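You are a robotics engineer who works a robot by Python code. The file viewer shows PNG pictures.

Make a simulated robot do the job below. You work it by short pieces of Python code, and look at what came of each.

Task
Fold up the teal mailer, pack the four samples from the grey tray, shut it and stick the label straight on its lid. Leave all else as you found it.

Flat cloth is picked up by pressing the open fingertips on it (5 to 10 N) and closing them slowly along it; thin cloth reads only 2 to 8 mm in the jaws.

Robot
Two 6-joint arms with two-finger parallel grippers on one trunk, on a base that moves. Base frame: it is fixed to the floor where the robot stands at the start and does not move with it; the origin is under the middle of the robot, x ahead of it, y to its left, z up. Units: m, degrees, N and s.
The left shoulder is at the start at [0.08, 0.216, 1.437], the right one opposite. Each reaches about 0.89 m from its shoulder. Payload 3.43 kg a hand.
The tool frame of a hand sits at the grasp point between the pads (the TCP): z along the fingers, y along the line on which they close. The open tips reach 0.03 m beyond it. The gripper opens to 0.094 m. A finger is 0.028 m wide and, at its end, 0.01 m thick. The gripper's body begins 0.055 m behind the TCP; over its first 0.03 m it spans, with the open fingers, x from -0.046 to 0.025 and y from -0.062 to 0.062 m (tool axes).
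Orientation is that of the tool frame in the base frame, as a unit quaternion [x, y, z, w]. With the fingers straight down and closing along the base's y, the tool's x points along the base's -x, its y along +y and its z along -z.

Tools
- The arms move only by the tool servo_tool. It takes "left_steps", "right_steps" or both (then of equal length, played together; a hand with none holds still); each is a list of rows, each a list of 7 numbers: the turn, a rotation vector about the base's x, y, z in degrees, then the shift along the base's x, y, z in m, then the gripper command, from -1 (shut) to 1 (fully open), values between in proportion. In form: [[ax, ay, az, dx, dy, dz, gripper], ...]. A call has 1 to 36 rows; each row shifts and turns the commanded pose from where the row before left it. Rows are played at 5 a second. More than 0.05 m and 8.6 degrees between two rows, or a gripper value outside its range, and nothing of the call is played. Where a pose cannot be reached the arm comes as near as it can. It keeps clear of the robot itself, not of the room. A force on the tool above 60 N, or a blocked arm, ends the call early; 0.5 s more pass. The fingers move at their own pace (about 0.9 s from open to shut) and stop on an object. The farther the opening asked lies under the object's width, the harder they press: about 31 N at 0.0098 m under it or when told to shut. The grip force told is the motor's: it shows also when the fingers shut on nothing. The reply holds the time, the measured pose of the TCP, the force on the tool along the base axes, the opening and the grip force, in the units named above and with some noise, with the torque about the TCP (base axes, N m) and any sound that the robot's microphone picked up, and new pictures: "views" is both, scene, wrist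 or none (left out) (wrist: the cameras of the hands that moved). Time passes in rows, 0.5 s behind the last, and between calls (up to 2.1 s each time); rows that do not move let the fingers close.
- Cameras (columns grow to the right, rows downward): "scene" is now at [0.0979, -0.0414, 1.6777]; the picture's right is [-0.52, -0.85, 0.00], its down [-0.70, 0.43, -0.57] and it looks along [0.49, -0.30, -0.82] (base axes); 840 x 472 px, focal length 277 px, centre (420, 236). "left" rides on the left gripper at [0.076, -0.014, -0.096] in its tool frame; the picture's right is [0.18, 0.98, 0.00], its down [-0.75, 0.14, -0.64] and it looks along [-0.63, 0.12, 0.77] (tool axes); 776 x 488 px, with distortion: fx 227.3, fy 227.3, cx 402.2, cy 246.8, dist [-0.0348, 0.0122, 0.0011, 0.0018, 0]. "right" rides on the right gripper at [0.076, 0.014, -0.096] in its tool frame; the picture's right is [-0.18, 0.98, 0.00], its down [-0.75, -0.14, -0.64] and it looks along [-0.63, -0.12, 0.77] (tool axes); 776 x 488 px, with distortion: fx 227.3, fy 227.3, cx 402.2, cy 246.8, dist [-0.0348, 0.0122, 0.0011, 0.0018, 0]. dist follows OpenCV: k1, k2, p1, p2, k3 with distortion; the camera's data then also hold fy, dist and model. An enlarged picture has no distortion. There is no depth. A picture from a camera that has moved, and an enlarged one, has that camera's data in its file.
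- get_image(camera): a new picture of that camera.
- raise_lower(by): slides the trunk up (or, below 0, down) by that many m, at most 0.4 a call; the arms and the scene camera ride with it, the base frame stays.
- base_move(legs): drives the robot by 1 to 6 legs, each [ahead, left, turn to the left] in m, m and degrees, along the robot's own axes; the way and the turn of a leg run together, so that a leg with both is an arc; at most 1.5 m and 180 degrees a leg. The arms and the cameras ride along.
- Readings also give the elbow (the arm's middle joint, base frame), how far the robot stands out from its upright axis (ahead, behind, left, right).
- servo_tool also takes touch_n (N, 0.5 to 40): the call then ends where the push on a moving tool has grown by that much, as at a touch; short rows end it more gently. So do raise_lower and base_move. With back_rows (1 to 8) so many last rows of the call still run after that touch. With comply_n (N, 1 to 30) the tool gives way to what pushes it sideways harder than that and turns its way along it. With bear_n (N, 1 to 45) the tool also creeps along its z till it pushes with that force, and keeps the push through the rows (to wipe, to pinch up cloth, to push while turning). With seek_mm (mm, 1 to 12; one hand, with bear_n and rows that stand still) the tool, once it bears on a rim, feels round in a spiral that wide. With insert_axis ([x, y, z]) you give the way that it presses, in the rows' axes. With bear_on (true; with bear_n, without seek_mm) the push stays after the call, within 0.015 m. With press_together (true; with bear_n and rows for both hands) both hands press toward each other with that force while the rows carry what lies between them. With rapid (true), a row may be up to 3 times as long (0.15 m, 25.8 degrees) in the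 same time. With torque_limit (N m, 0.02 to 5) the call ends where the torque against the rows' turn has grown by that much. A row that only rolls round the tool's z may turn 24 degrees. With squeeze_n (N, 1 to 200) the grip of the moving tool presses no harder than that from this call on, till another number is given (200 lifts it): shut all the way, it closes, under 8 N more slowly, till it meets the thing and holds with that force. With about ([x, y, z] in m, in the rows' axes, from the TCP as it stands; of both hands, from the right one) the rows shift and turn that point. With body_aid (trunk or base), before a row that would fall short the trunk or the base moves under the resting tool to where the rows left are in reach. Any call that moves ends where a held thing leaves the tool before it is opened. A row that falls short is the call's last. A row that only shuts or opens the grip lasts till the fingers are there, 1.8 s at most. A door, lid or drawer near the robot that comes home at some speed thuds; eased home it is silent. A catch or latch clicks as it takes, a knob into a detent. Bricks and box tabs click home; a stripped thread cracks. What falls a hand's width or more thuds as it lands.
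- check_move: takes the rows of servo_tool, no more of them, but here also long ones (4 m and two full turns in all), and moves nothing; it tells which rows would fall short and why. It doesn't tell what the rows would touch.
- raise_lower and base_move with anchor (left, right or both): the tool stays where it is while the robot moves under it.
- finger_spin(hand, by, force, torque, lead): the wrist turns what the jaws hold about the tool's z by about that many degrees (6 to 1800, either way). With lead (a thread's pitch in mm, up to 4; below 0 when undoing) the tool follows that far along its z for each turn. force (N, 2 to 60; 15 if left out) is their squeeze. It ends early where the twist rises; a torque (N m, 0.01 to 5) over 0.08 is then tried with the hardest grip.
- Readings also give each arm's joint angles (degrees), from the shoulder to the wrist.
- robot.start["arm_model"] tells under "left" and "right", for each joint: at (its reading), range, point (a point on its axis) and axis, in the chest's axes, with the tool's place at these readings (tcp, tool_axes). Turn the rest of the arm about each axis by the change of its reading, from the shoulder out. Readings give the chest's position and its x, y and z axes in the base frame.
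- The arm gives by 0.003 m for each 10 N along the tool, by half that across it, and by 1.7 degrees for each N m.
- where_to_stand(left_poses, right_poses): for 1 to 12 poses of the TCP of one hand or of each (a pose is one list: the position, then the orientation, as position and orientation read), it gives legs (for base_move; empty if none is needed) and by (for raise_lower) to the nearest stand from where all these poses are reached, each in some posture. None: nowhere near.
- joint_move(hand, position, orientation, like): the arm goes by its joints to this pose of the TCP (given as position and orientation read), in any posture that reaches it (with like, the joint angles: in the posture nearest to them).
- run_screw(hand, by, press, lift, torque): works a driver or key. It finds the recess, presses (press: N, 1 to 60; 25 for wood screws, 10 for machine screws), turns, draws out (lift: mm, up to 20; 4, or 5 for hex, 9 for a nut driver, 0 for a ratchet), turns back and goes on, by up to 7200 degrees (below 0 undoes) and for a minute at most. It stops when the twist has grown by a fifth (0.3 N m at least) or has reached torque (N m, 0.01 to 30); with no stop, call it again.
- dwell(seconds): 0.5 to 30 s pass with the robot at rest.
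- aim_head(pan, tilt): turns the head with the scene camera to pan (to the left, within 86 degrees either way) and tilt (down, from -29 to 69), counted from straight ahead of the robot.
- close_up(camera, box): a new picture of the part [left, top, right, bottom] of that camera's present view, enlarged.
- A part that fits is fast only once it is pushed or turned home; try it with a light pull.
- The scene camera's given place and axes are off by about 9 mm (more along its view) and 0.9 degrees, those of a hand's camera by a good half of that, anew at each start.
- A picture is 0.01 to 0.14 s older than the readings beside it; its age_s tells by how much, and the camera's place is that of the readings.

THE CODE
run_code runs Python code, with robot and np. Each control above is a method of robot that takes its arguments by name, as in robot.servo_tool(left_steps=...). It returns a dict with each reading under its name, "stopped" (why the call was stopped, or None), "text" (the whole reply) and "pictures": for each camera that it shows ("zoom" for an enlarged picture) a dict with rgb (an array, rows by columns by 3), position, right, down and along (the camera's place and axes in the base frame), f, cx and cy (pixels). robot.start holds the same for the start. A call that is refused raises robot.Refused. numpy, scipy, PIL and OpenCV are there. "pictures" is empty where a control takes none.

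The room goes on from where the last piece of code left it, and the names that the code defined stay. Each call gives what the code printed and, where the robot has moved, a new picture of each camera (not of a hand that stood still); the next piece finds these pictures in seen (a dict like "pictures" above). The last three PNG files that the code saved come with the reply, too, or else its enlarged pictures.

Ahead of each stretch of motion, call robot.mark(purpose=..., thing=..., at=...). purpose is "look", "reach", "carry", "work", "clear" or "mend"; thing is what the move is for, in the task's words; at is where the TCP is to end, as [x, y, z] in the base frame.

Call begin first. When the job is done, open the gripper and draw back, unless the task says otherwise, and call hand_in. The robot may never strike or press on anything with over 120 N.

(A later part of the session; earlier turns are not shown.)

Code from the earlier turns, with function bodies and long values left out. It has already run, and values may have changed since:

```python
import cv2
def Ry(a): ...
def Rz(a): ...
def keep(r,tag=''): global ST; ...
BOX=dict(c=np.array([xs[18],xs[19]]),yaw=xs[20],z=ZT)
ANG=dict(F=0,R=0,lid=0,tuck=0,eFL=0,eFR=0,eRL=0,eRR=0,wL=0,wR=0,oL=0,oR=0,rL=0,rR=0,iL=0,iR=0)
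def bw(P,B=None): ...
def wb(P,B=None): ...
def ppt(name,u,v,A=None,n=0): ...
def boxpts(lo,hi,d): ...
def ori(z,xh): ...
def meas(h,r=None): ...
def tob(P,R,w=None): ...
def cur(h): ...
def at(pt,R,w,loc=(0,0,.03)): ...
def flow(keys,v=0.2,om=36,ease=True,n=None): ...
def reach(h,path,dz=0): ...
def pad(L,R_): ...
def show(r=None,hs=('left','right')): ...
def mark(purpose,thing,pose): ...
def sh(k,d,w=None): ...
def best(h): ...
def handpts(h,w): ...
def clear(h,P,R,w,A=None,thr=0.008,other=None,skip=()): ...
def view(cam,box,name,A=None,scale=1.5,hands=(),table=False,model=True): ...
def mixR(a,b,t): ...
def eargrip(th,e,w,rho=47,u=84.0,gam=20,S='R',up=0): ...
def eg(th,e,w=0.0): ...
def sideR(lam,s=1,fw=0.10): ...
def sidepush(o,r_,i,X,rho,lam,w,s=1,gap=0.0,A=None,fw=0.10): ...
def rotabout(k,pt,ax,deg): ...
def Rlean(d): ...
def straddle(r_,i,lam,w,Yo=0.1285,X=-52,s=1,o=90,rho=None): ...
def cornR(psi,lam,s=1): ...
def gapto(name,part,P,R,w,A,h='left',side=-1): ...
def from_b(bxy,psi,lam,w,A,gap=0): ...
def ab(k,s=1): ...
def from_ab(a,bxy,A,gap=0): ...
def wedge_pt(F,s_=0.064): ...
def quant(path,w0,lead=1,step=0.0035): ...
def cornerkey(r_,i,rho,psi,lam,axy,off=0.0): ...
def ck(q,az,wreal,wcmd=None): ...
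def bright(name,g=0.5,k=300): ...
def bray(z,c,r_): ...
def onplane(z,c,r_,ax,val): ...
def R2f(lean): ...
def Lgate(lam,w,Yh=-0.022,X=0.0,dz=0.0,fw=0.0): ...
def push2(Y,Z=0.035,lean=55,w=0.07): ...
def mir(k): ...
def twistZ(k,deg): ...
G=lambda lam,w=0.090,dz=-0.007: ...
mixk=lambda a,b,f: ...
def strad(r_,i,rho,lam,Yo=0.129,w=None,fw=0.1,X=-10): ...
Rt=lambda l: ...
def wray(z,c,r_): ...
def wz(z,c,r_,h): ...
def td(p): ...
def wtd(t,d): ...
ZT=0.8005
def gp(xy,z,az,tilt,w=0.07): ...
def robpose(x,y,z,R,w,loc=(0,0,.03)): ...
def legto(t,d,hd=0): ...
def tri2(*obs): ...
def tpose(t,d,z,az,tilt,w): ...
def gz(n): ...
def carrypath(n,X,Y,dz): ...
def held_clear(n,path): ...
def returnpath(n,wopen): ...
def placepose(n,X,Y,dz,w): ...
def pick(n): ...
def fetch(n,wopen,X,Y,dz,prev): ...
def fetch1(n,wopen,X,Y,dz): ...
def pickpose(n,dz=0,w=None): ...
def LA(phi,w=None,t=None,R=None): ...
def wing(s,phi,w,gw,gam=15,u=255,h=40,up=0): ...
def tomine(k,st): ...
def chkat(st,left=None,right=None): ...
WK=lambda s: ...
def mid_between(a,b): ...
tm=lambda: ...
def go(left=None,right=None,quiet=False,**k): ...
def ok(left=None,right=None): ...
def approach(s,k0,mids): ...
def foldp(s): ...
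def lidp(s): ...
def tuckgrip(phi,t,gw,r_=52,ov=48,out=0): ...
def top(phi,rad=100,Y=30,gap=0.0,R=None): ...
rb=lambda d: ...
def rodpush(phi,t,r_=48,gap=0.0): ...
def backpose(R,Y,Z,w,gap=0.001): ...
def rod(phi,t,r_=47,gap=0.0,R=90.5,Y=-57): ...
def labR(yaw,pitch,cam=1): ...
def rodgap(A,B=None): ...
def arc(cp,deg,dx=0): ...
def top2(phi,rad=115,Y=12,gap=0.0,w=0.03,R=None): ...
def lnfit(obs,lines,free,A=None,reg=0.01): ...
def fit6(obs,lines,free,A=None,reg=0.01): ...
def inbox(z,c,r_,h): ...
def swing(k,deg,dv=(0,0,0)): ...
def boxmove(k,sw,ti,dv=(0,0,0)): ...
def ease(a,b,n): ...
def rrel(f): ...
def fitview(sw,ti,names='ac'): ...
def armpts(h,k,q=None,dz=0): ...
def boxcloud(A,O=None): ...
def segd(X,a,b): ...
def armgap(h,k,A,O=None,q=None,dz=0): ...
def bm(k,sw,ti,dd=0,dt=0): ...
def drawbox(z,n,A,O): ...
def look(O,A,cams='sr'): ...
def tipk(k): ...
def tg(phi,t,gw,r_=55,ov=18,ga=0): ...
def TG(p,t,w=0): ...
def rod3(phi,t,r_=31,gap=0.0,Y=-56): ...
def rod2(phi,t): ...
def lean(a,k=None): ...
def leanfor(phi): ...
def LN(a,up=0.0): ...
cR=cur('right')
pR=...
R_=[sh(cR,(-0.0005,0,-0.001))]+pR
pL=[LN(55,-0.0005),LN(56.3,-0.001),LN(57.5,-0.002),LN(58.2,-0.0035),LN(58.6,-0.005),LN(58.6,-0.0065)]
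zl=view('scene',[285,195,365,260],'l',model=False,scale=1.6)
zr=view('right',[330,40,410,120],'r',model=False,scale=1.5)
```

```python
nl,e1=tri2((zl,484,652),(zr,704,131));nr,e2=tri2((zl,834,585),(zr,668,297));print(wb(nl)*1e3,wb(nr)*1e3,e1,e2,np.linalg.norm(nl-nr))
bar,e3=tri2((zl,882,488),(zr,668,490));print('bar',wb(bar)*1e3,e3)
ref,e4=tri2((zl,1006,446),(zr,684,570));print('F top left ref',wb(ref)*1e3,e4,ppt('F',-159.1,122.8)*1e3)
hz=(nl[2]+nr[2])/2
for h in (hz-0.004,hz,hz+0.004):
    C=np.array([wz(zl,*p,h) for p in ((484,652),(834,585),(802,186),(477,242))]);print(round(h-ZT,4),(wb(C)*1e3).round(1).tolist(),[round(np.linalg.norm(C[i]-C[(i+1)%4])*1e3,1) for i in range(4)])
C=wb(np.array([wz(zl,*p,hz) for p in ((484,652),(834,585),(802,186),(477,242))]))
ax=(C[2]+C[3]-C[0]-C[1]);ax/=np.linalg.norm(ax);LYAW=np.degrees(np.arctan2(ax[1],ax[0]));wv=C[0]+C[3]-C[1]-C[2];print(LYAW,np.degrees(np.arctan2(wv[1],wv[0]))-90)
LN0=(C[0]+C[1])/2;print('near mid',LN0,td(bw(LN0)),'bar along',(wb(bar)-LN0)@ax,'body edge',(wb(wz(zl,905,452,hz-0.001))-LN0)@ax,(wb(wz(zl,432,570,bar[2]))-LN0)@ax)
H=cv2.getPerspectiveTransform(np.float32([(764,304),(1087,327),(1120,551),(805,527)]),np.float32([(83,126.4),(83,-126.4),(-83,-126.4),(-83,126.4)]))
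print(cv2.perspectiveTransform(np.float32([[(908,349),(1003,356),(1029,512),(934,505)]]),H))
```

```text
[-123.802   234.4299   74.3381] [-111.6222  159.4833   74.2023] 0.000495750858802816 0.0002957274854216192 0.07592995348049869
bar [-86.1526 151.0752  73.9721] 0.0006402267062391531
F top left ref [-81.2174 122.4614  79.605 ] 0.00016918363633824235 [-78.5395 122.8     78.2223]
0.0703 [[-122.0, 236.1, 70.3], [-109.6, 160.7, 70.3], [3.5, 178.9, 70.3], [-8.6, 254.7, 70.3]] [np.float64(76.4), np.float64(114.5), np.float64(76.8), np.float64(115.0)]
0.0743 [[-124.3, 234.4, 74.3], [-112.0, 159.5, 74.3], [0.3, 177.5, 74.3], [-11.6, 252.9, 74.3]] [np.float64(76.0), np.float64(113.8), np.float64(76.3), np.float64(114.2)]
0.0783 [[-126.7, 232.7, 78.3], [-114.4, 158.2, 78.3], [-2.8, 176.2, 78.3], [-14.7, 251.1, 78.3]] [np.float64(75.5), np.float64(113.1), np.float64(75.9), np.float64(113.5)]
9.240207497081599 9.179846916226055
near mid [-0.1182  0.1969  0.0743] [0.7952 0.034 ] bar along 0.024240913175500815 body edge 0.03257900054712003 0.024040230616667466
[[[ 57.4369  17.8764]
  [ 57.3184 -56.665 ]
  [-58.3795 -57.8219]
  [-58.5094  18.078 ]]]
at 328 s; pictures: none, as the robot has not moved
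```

```python
cL=cur('left')
pL=flow([cL,sh(cL,(0.0,0.0,0.012)),sh(cL,(-0.004,0.006,0.03))],v=0.06)
mark('clear','lid of the teal mailer',pL[-1])
if ok(left=pL):
    go(left=pL)
    zc=view('right',[330,90,450,250],'c',A=LA(90,89,88),scale=1.5);bright('c',0.7,270)
    za=view('scene',[340,165,470,265],'a',A=LA(90,89,88),scale=1.4)
```

```text
every row is in reach
left tcp [ 76.8 -66.1 123.3] tip [103.1 -70.5 109.5] err [-1.4  1.2 -2.6] [ 0.1 -0.1  0.5] w 0.0 fg 23.6 F [-0.7 -0.3 -0.1] M [0.02 0.02 0.02]
right tcp [ -97.8 -177.3  121.6] tip [ -93.2 -147.6  121.2] err [-0.9 -1.6 -0.7] [-0.4  0.1  0.2] w 0.0 fg 24.4 F [ 0.7 -0.5  0.1] M [-0.02  0.03  0.02]
t 329.0 chest z 1.2704 stopped: None ["left joints allow a turn about the tool's z of: [110.0, -230.0]", 'stops so far: 1, the hardest at 82 N']
at 329 s; pictures: scene, left, c.png, a.png
```

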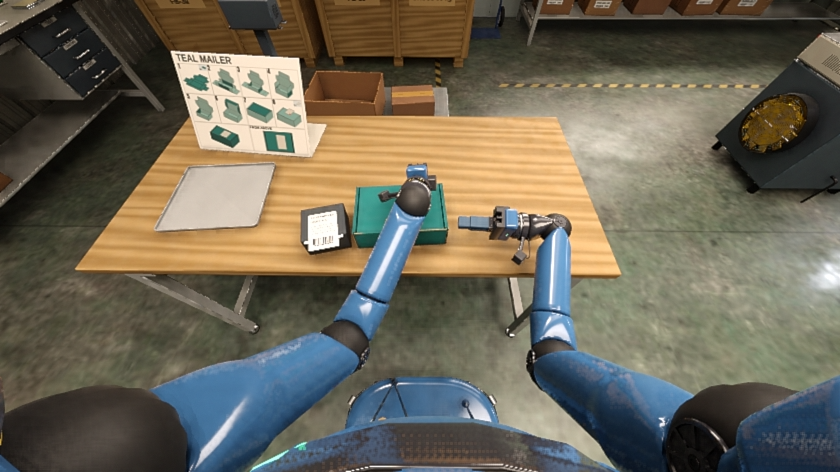

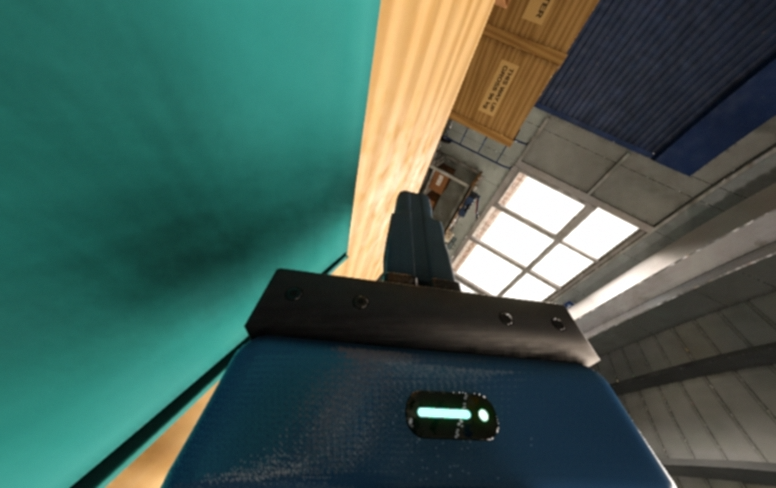

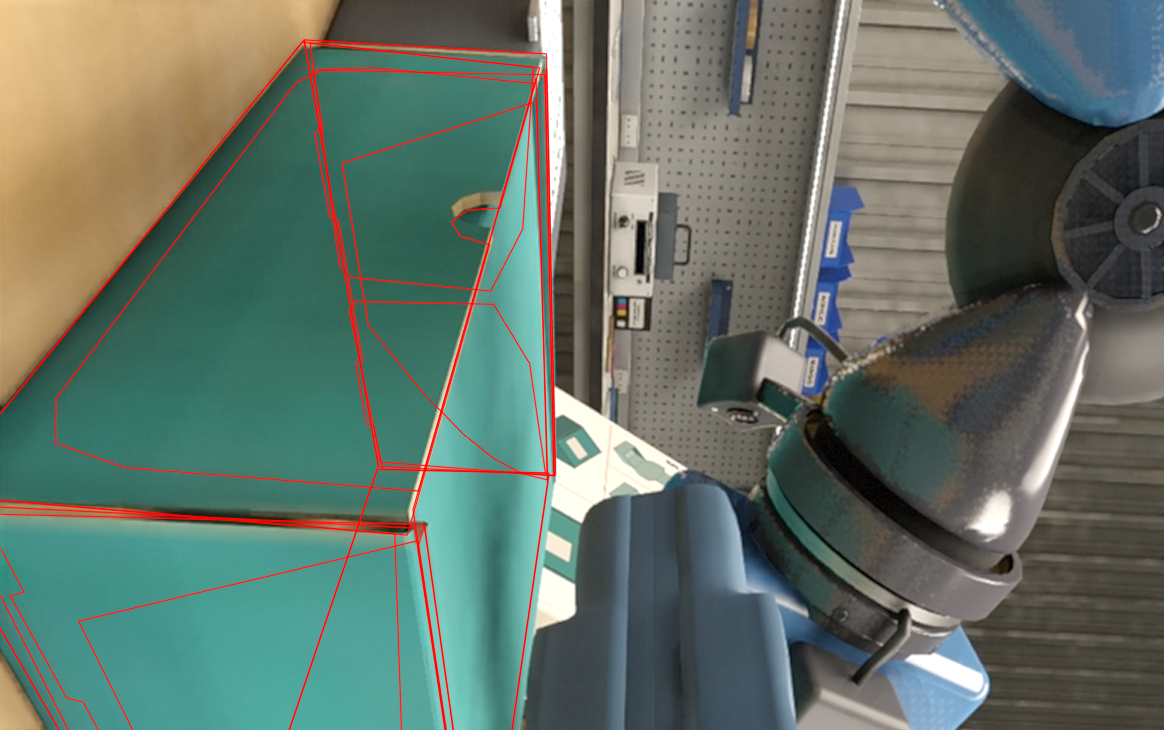

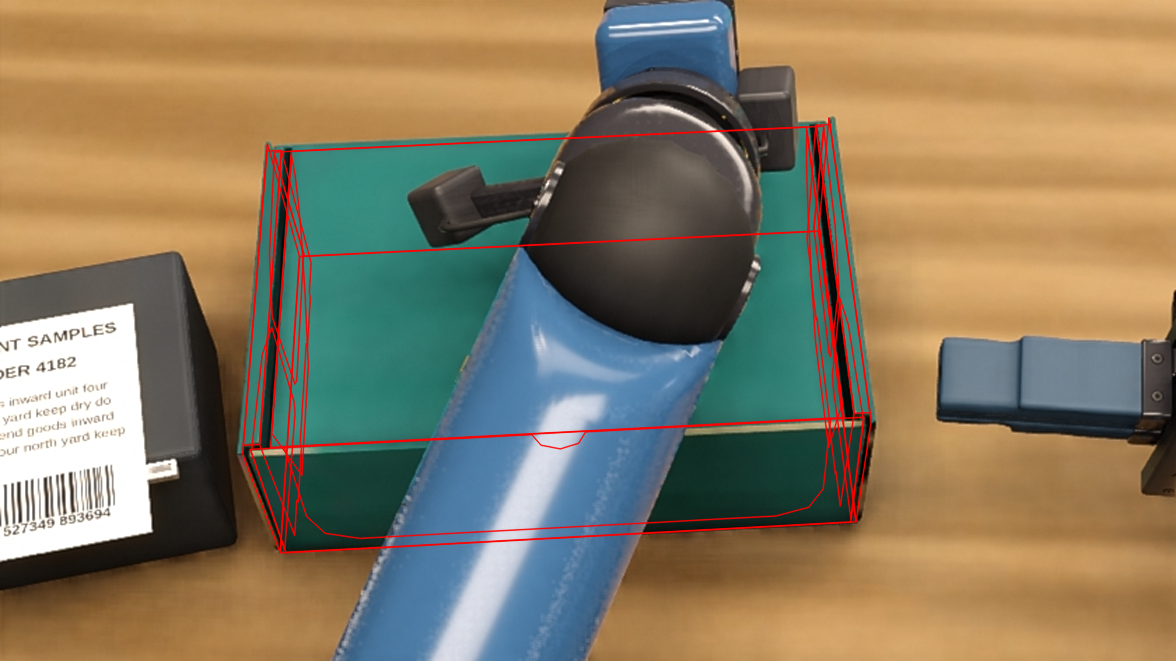

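```python
ANG.update(LA(90.8,89,88));ANG['F']=91.0
def LR(yaw,p): return Rz(yaw)@Ry(p)@ori((1,0,0),(0,1,0))
LZ=0.0735;RLab=LR(LYAW,0)
def lab(depth,w,dz=0): return at(np.r_[LN0[:2],LZ+dz]+ax*depth,RLab,w)
cL,cR=cur('left'),cur('right')
PG=lab(-0.02,0.022)
pL=flow([cL,at((0.02,0.015,0.124),LR(-6,24),0.005),at((-0.08,0.115,0.114),LR(1,14),0.015),at((-0.138,0.178,0.088),LR(7.5,3),0.022),PG],v=0.17)
RS_=sideR(45,-1,0.0)
WAIT=at((0.06,-0.078,0.122),RS_,0.0)
pR=[cR]*3+flow([cR,at((-0.03,-0.135,0.128),mixR(cR[1],RS_,.45),0),WAIT],v=0.11)
L2,R2=pad(pL,pR)
DISP=boxpts([0.024,-0.062,0],[0.15,0.062,0.075],0.006)@Rz(LYAW).T+np.r_[LN0[:2],0]
from scipy.spatial import cKDTree
tD=cKDTree(DISP)
def dgap(k,h='left'): return round(tD.query(np.concatenate(list(handpts(h,k[2]).values()))@k[1].T+k[0])[0].min()*1e3)
q=None
for kl,kr in zip(L2,R2):
    g=armgap('left',kl,ANG,q=q);q=g[3]
    print((tipk(kl)*1e3).round(),clear('left',*kl,A=ANG,thr=0.015,other=kr),dgap(kl),g[:3],q.round(),clear('right',*kr,A=ANG,thr=0.015))
ok(left=quant(pL,0,lead=0),right=pR)
PLACE=at((-0.0405,-0.0195,0.079+0.016),LR(0,9.5),0)
print(reach('left',pL+flow([PG,lab(0.017,0),lab(0.012,0,0.03),sh(PLACE,(-0.02,0,0.02)),PLACE])))
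```

```text
[ 95. -62. 115.] {} 107 (143, 'fore-F', 137) [-24.  18.   0.  94. -20. -52. -62.] {}
[ 73. -39. 119.] {} 90 (154, 'fore-F', 127) [-23.  14.   0. 100. -20. -53. -64.] {}
[ 51. -16. 122.] {} 76 (164, 'fore-F', 118) [-22.   9.   0. 107. -21. -54. -67.] {}
[ 29.   6. 124.] {} 69 (176, 'fore-F', 112) [-21.   5.   0. 112. -21. -54. -69.] {}
[  7.  28. 124.] {} 67 (187, 'fore-F', 107) [-20.  -0.   0. 117. -22. -52. -69.] {}
[-16.  51. 123.] {} 68 (200, 'fore-F', 106) [-20.  -6.   0. 120. -24. -49. -67.] {}
[-38.  73. 121.] {} 64 (215, 'fore-F', 107) [-18. -11.   0. 123. -27. -45. -64.] {}
[-60.  95. 118.] {} 42 (230, 'fore-oL', 111) [-17. -16.   0. 126. -31. -41. -60.] {}
[-82. 117. 114.] {} 23 (245, 'fore-oL', 111) [-16. -21.   0. 127. -35. -35. -55.] {}
[-108.  139.  108.] {} 29 (266, 'fore-oL', 111) [-15. -27.   0. 127. -48. -29. -42.] {}
[-131.  161.   98.] {} 44 (285, 'fore-oL', 111) [-13. -32.   0. 125. -68. -24. -21.] {}
[-138.  184.   84.] {} 46 (290, 'fore-oL', 103) [ -9. -33.   0. 120. -93. -21.   4.] {}
[-138.  194.   74.] {} 44 (289, 'fore-oL', 96) [  -7.  -32.    0.  116. -107.  -20.   18.] {}
every row is in reach
{'bad': [], 'lo': array([ -39.,  -33.,   94., -107.,  -54.,  -69.]), 'hi': array([ -3.,  18., 127., -20., -16.,  18.]), 'step': np.float64(25.0)}
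at 329 s; pictures: scene
```

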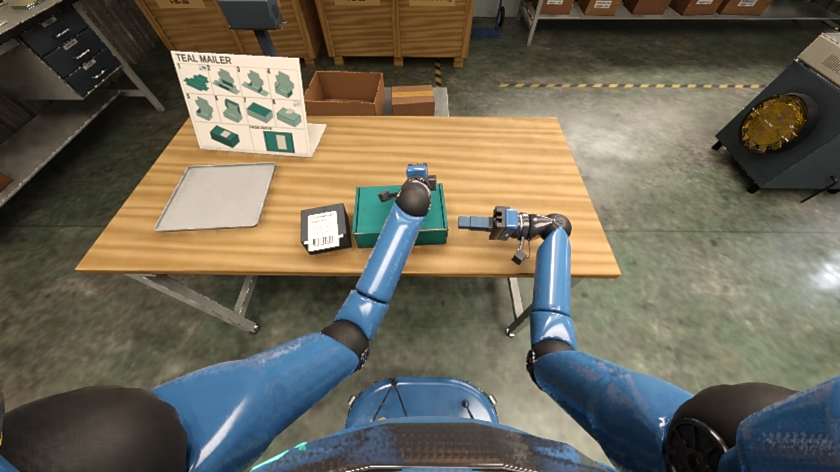

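```python
mark('reach','label',PG)
go(left=quant(pL,0,lead=0),right=pR)
zb=view('left',[280,20,560,260],'b',model=False,scale=1.5)
za=view('scene',[270,170,470,300],'a',A=ANG,scale=1.5)
```

```text
left tcp [-168.   191.3   70.7] tip [-138.4  196.1   70.7] err [-0.5  2.4 -2.8] [-0.2 -0.1  0. ] w 0.0222 fg 0.0 F [-1.1 -0.   0.2] M [-0.02 -0.02  0.01]
right tcp [  59.1 -102.2  141.5] tip [ 58.9 -81.1 120.1] err [-0.9 -3.  -1.7] [-0.4  0.5  0.1] w 0.0 fg 23.9 F [ 0.1 -0.4  0. ] M [ 0.01 -0.01  0.02]
t 332.1 chest z 1.2704 stopped: None ["left joints allow a turn about the tool's z of: [190.0, -150.0]", "right joints allow a turn about the tool's z of: [160.0, -180.0]", 'stops so far: 1, the hardest at 82 N']
at 332 s; pictures: scene, right, left, b.png, a.png
```

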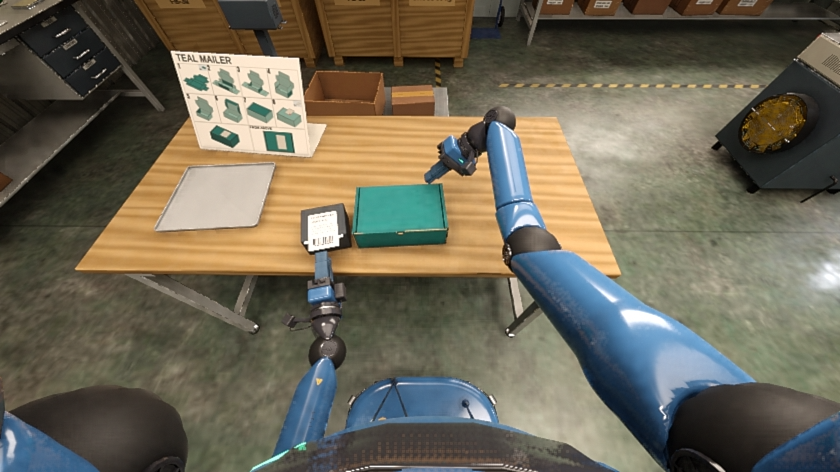

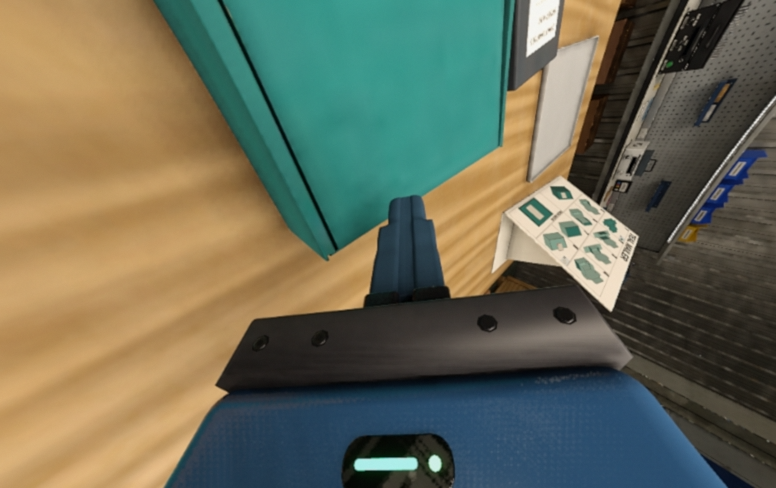

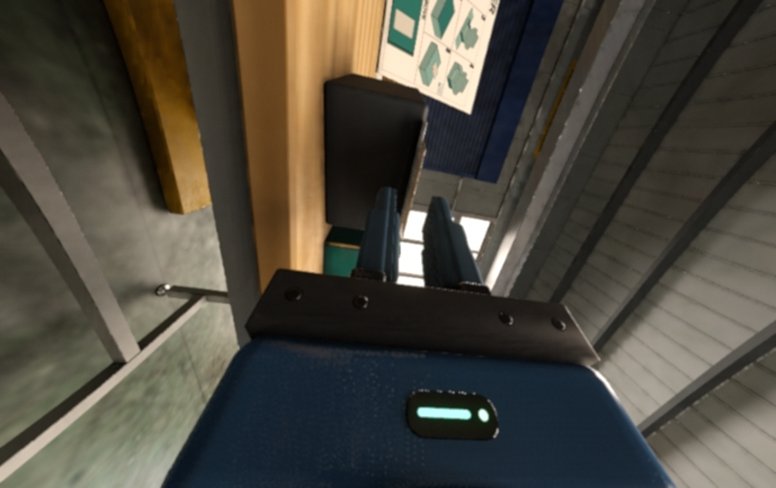

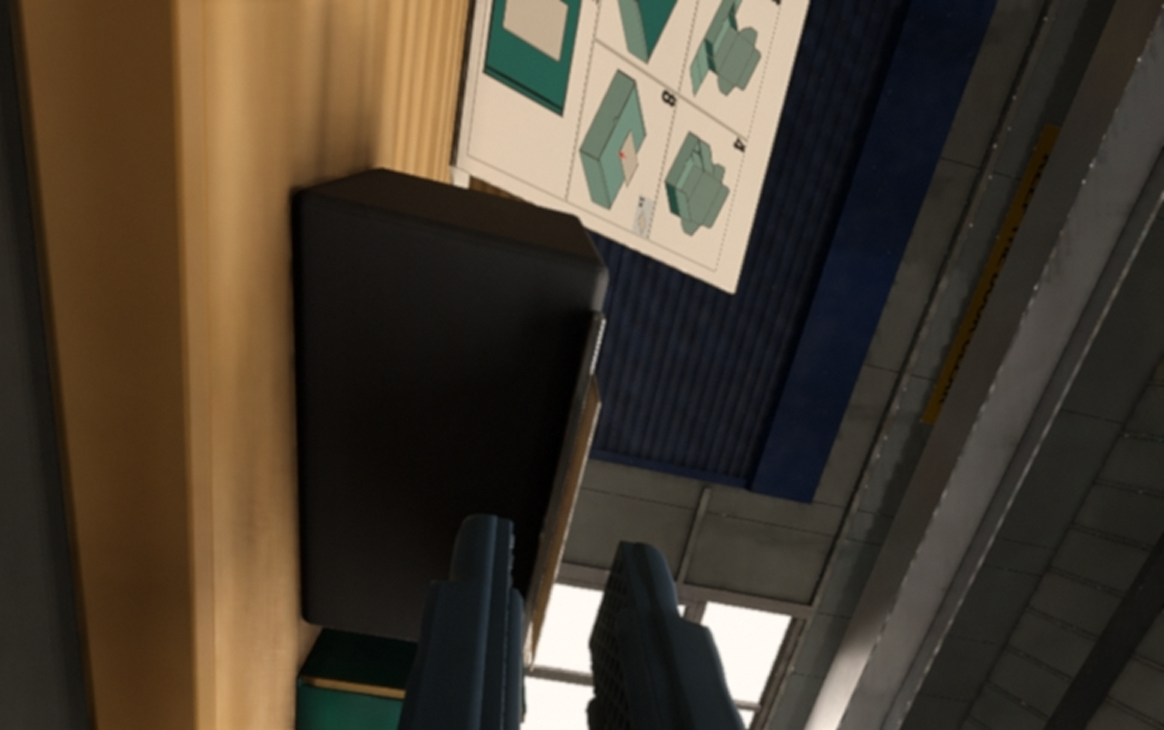

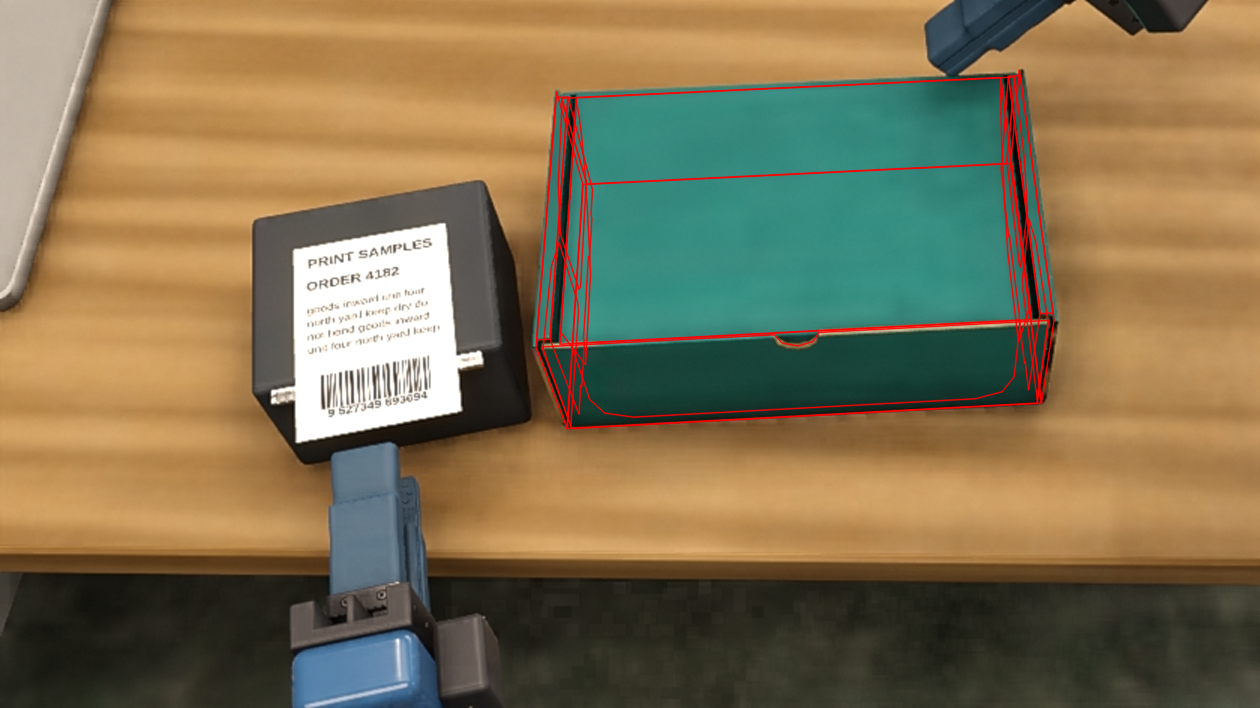

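```python
Pm,Rm,_=tob(*meas('left'));Pb=wb(best('left'));print('meas',Pm*1e3,'best',Pb*1e3,'cmd',cur('left')[0]*1e3)
for nm,pb,pa in (('NL',(600,402),(296,443)),('NR',(531,668),(461,411))):
    p,e=tri2((zb,)+pb,(za,)+pa);print(nm,(wb(p)*1e3).round(1),round(e*1e3,1),'tool',((wb(p)-Pm)@Rm*1e3).round(1))
    # with the along-distance taken as known
    o,d=wray(zb,*pb);o=(wb(o)-Pm)@Rm;d=(Rz(-BOX['yaw'])@d)@Rm;print('   at z=50',((o+d*(0.050-o[2])/d[2])*1e3).round(1))
for pb in ((513,519),(620,543)):
    o,d=wray(zb,*pb);o=(wb(o)-Pm)@Rm;d=(Rz(-BOX['yaw'])@d)@Rm;print('pad tip',((o+d*(0.030-o[2])/d[2])*1e3).round(1))
p,e=tri2((zb,604,316),(za,271,404));print('bar front left',((wb(p)-Pm)@Rm*1e3).round(1),e)
print(Rm.round(2))
```

```text
meas [-167.9755  191.3011   70.7   ] best [-168.4326  190.8314   70.3166] cmd [-167.5221  188.8939   73.5   ]
NL [-125.1  234.5   75. ] 0.1 tool [35.8  4.4 49.2]
   at z=50 [35.6  4.5 50. ]
NR [-112.   159.9   74.6] 0.5 tool [-40.    3.7  50.2]
   at z=50 [-39.3   3.9  50. ]
pad tip [ 14.5 -10.6  30. ]
pad tip [13.4 13.3 30. ]
bar front left [47.6  4.1 73.8] 0.00041633112295571547
[[-0.16 -0.    0.99]
 [ 0.99  0.    0.16]
 [-0.    1.    0.  ]]
at 332 s; pictures: none, as the robot has not moved
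```

```python
cL=cur('left');d_=cL[1]@np.array([-0.002,0.0034,0.038])
G=sh(cL,d_)
pL=[sh(cL,d_*[0.15,0.15,0.6],0.018),sh(cL,d_*[0.5,0.5,1],0.014),sh(cL,d_*[0.85,0.85,1],0.010),sh(G,(0,0,0),0.010),sh(G,(0,0,0),0.0),sh(G,(0,0,0),0.0)]
mark('reach','label',G)
if ok(left=pL):
    go(left=pL)
    zb=view('left',[280,20,560,260],'b',model=False,scale=1.5)
    za=view('scene',[280,190,380,280],'a',model=False,scale=1.5)
```

```text
every row is in reach
left tcp [-129.5  194.4   74.9] tip [-99.9 199.2  75. ] err [ 0.2  1.3 -2. ] [-0.1 -0.2  0.1] w 0.0003 fg 31.1 F [ 0.6  0.1 -0.3] M [ 0.08 -0.05 -0.02]
right tcp [  59.  -102.3  141.6] tip [ 58.8 -81.2 120.2] err [-1.  -3.1 -1.6] [-0.4  0.4  0.2] w 0.0 fg 24.1 F [-0.3 -0.5 -0.2] M [0.01 0.   0.03]
t 334.3 chest z 1.2704 stopped: None ["left joints allow a turn about the tool's z of: [180.0, -160.0]", 'stops so far: 1, the hardest at 82 N']
at 334 s; pictures: scene, left, b.png, a.png
```

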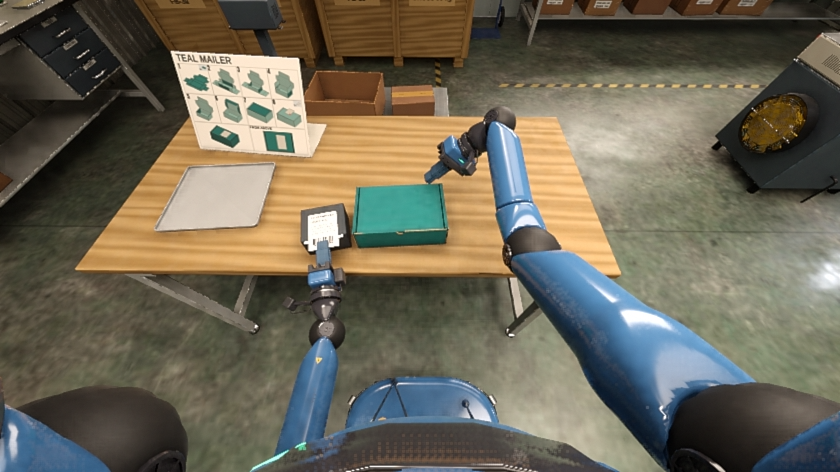

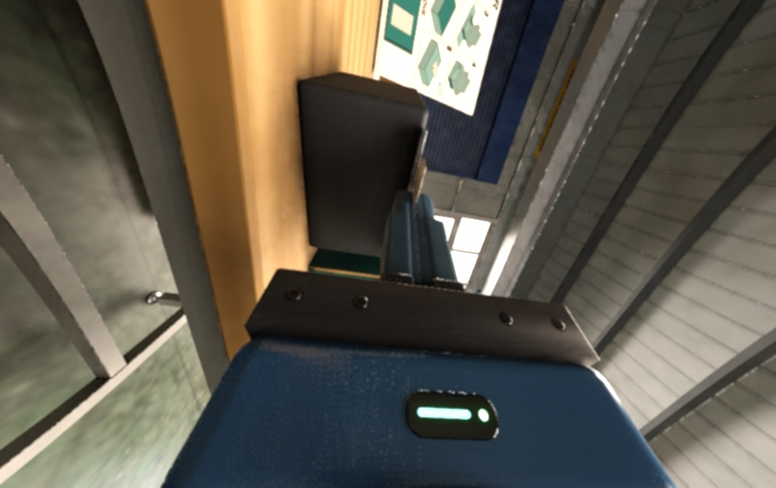

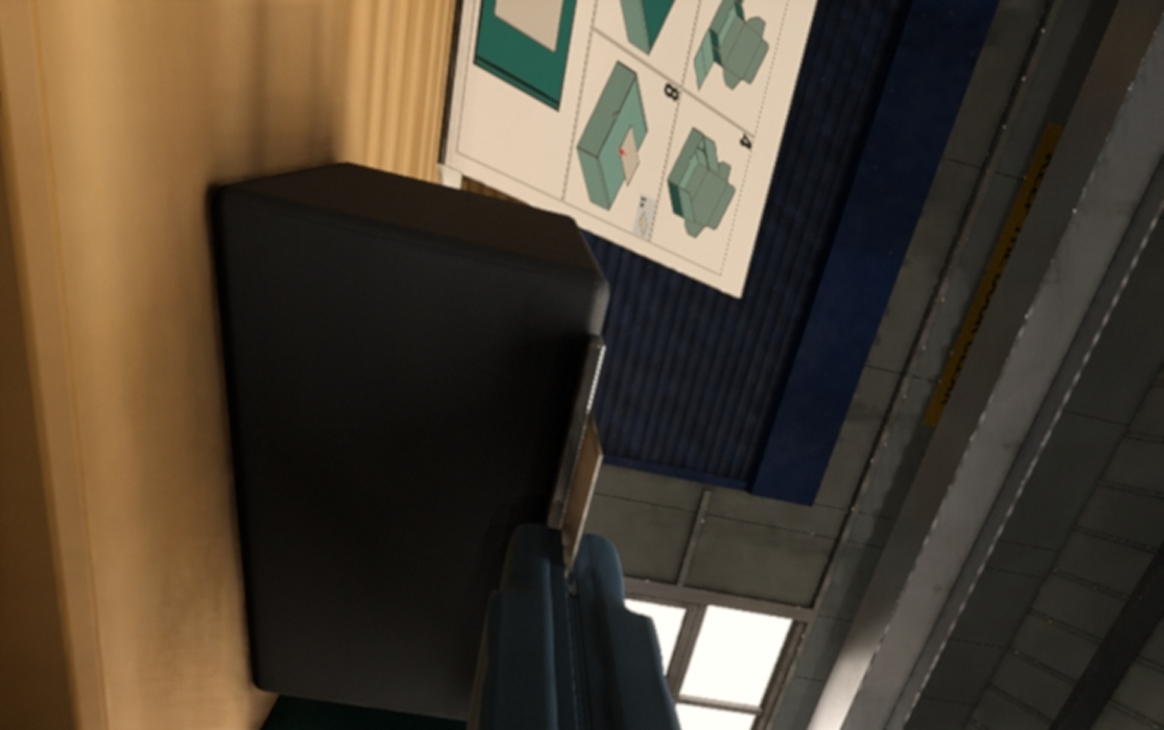

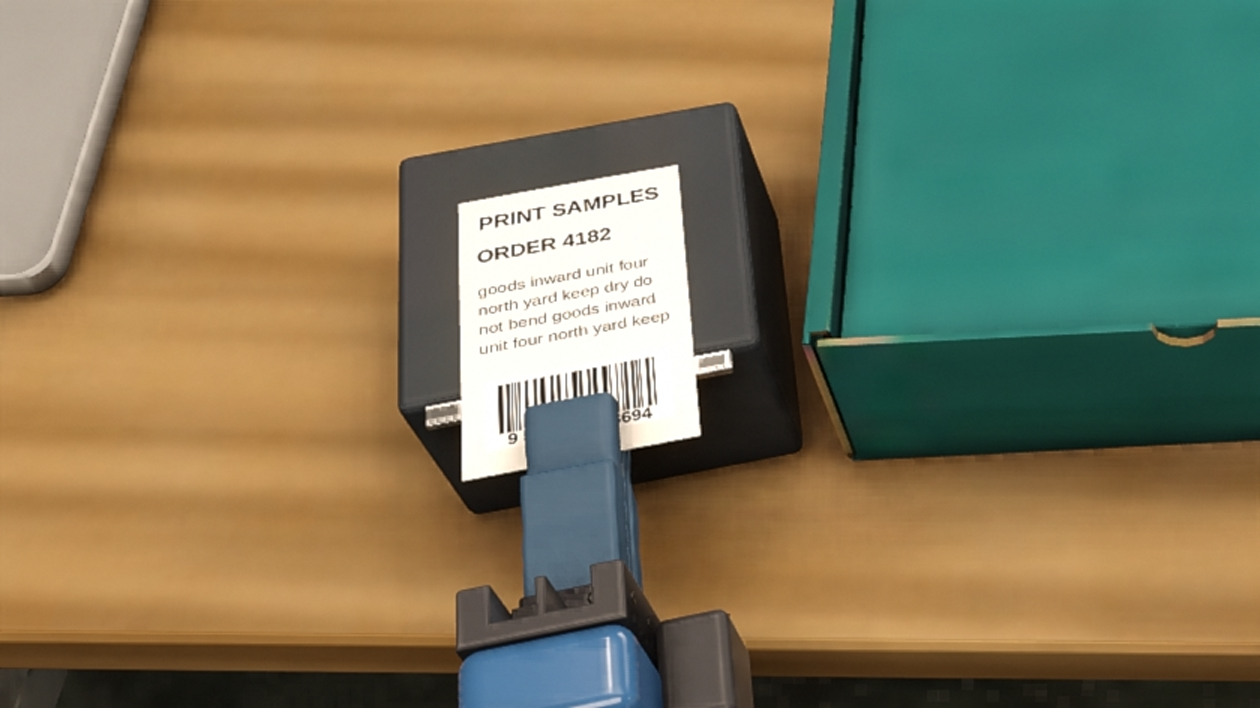

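```python
cL=cur('left');GL=tob(*meas('left'))
pL=flow([cL,sh(cL,-ax*0.008+[0,0,0.004]),sh(cL,-ax*0.016+[0,0,0.016]),sh(cL,-ax*0.018+[0,0,0.036])],v=0.03)
mark('carry','label',pL[-1])
if ok(left=pL):
    go(left=pL,touch_n=10)
    zb=view('left',[280,20,560,260],'b',model=False,scale=1.5)
    za=view('scene',[280,190,380,280],'a',model=False,scale=1.5)
```

```text
every row is in reach
left tcp [-138.7  192.7   77.7] tip [-109.1  197.5   77.7] err [0. 0. 0.] [-0.2 -0.1  0. ] w 0.0003 fg 30.8 F [-1.4 -0.1  0.1] M [-0.01  0.01 -0.01]
right tcp [  58.9 -102.3  141.7] tip [ 58.7 -81.3 120.3] err [-1.1 -3.1 -1.5] [-0.4  0.4  0.2] w 0.0 fg 23.6 F [0.2 0.2 0.8] M [ 0.03 -0.    0.03]
t 335.6 chest z 1.2704 stopped: stopped in row 4 (left hand): the force on the tool changed by as much as was asked; the commanded pose now lies on the row's line, as far along as the tool got ["left joints allow a turn about the tool's z of: [180.0, -160.0]", 'stops so far: 1, the hardest at 82 N', "stopped in row 4 (left hand): the force on the tool changed by as much as was asked; the commanded pose now lies on the row's line, as far along as the tool got"]
at 336 s; pictures: scene, left, b.png, a.png
```

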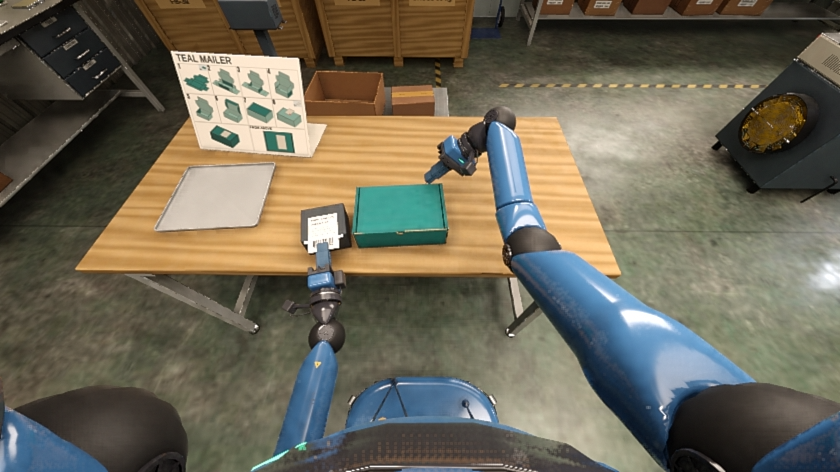

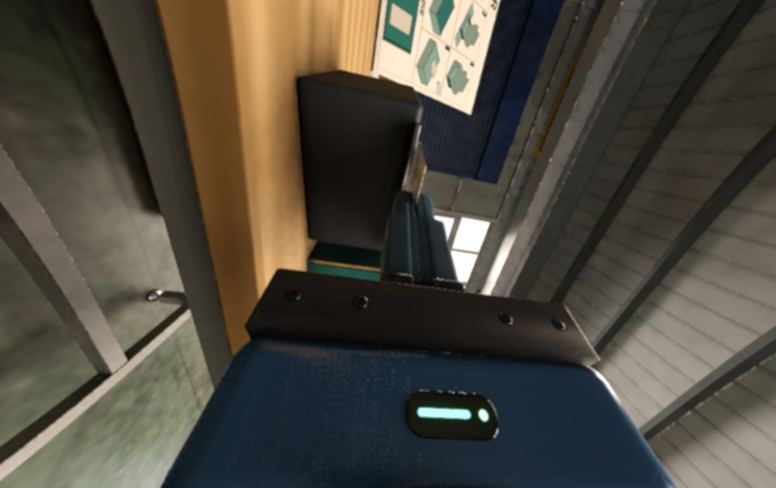

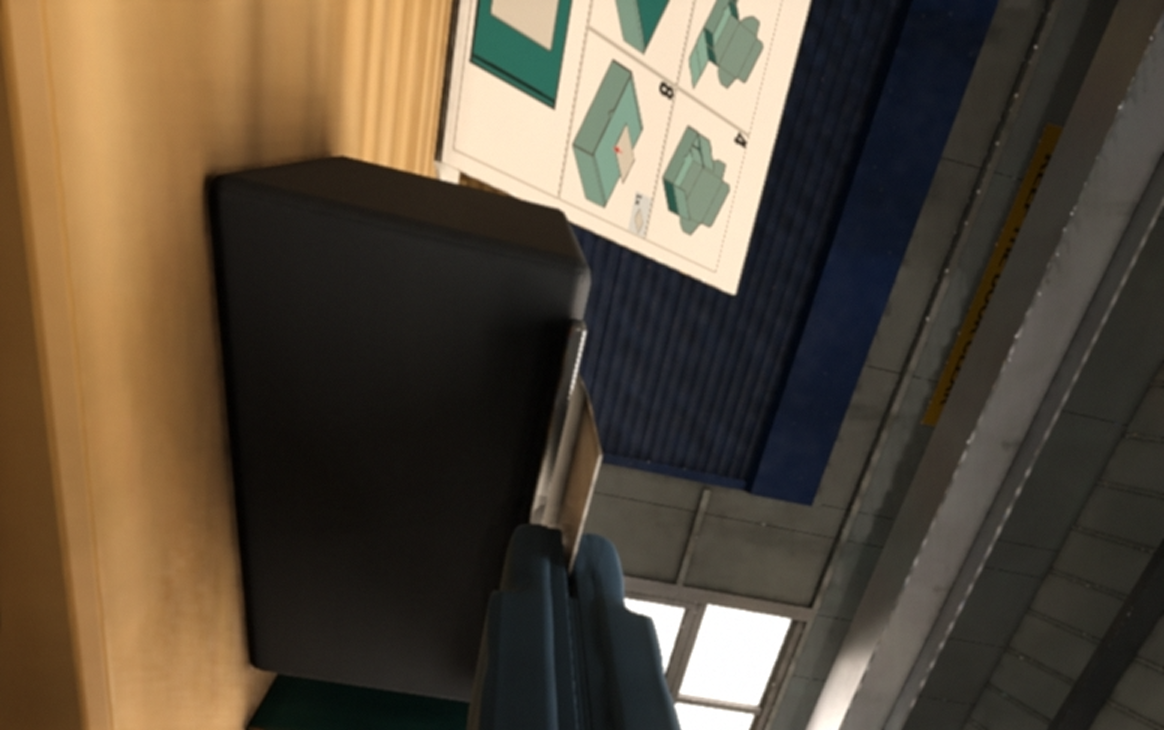

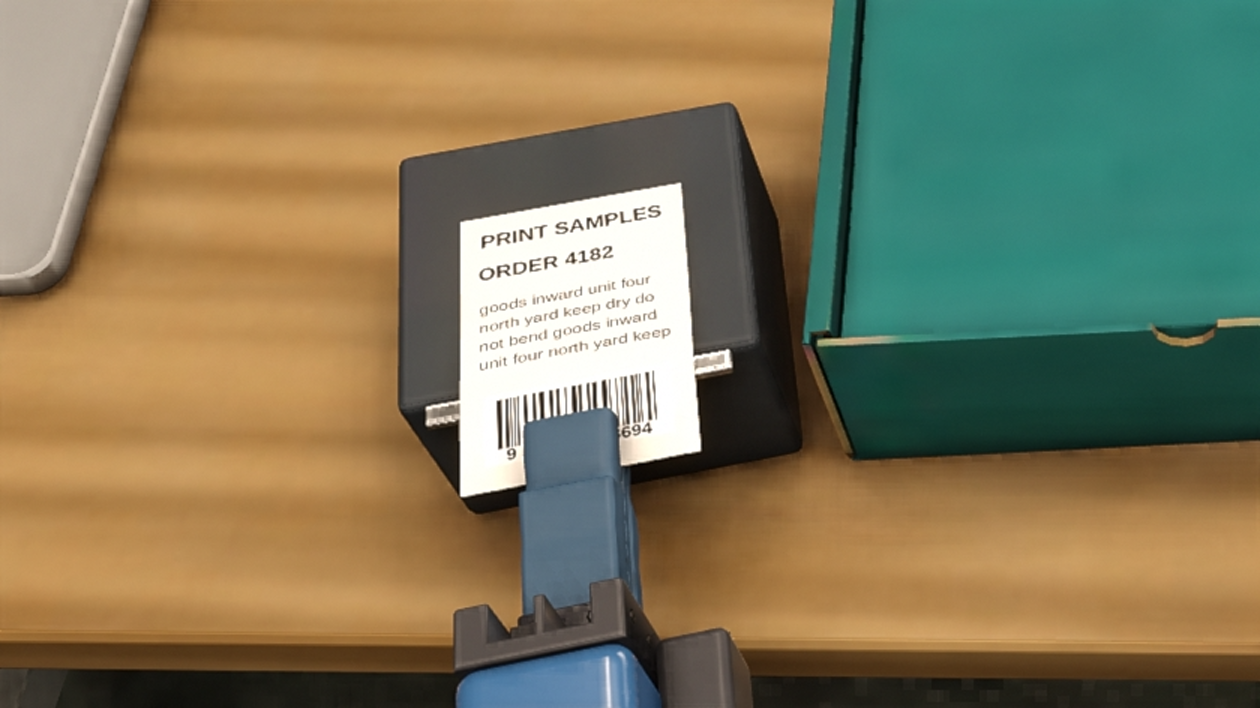

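```python
cL=cur('left')
pL=flow([cL,sh(cL,(0,0,0.02)),sh(cL,(0.002,-0.006,0.055))],v=0.08)
mark('carry','label',pL[-1])
if ok(left=pL):
    go(left=pL)
    zb=view('left',[280,20,560,260],'b',model=False,scale=1.5)
    za=view('scene',[280,190,380,280],'a',model=False,scale=1.5)
    zc=view('right',[440,0,640,120],'c',model=False,scale=1.5)
```

```text
every row is in reach
left tcp [-138.   186.9  132.4] tip [-108.4  191.8  132.4] err [-1.3  0.2 -0.3] [-0.1 -0.   0.1] w 0.0003 fg 30.9 F [0.6 0.5 0.4] M [ 0.03 -0.    0.02]
right tcp [  59.  -102.3  141.6] tip [ 58.8 -81.2 120.2] err [-1.  -3.1 -1.6] [-0.4  0.4  0.2] w 0.0 fg 24.3 F [ 0.6 -0.9  0.3] M [0.01 0.02 0.01]
t 337.0 chest z 1.2704 stopped: None ["left joints allow a turn about the tool's z of: [150.0, -190.0]", 'stops so far: 1, the hardest at 82 N']
at 337 s; pictures: scene, left, b.png, a.png, c.png
```

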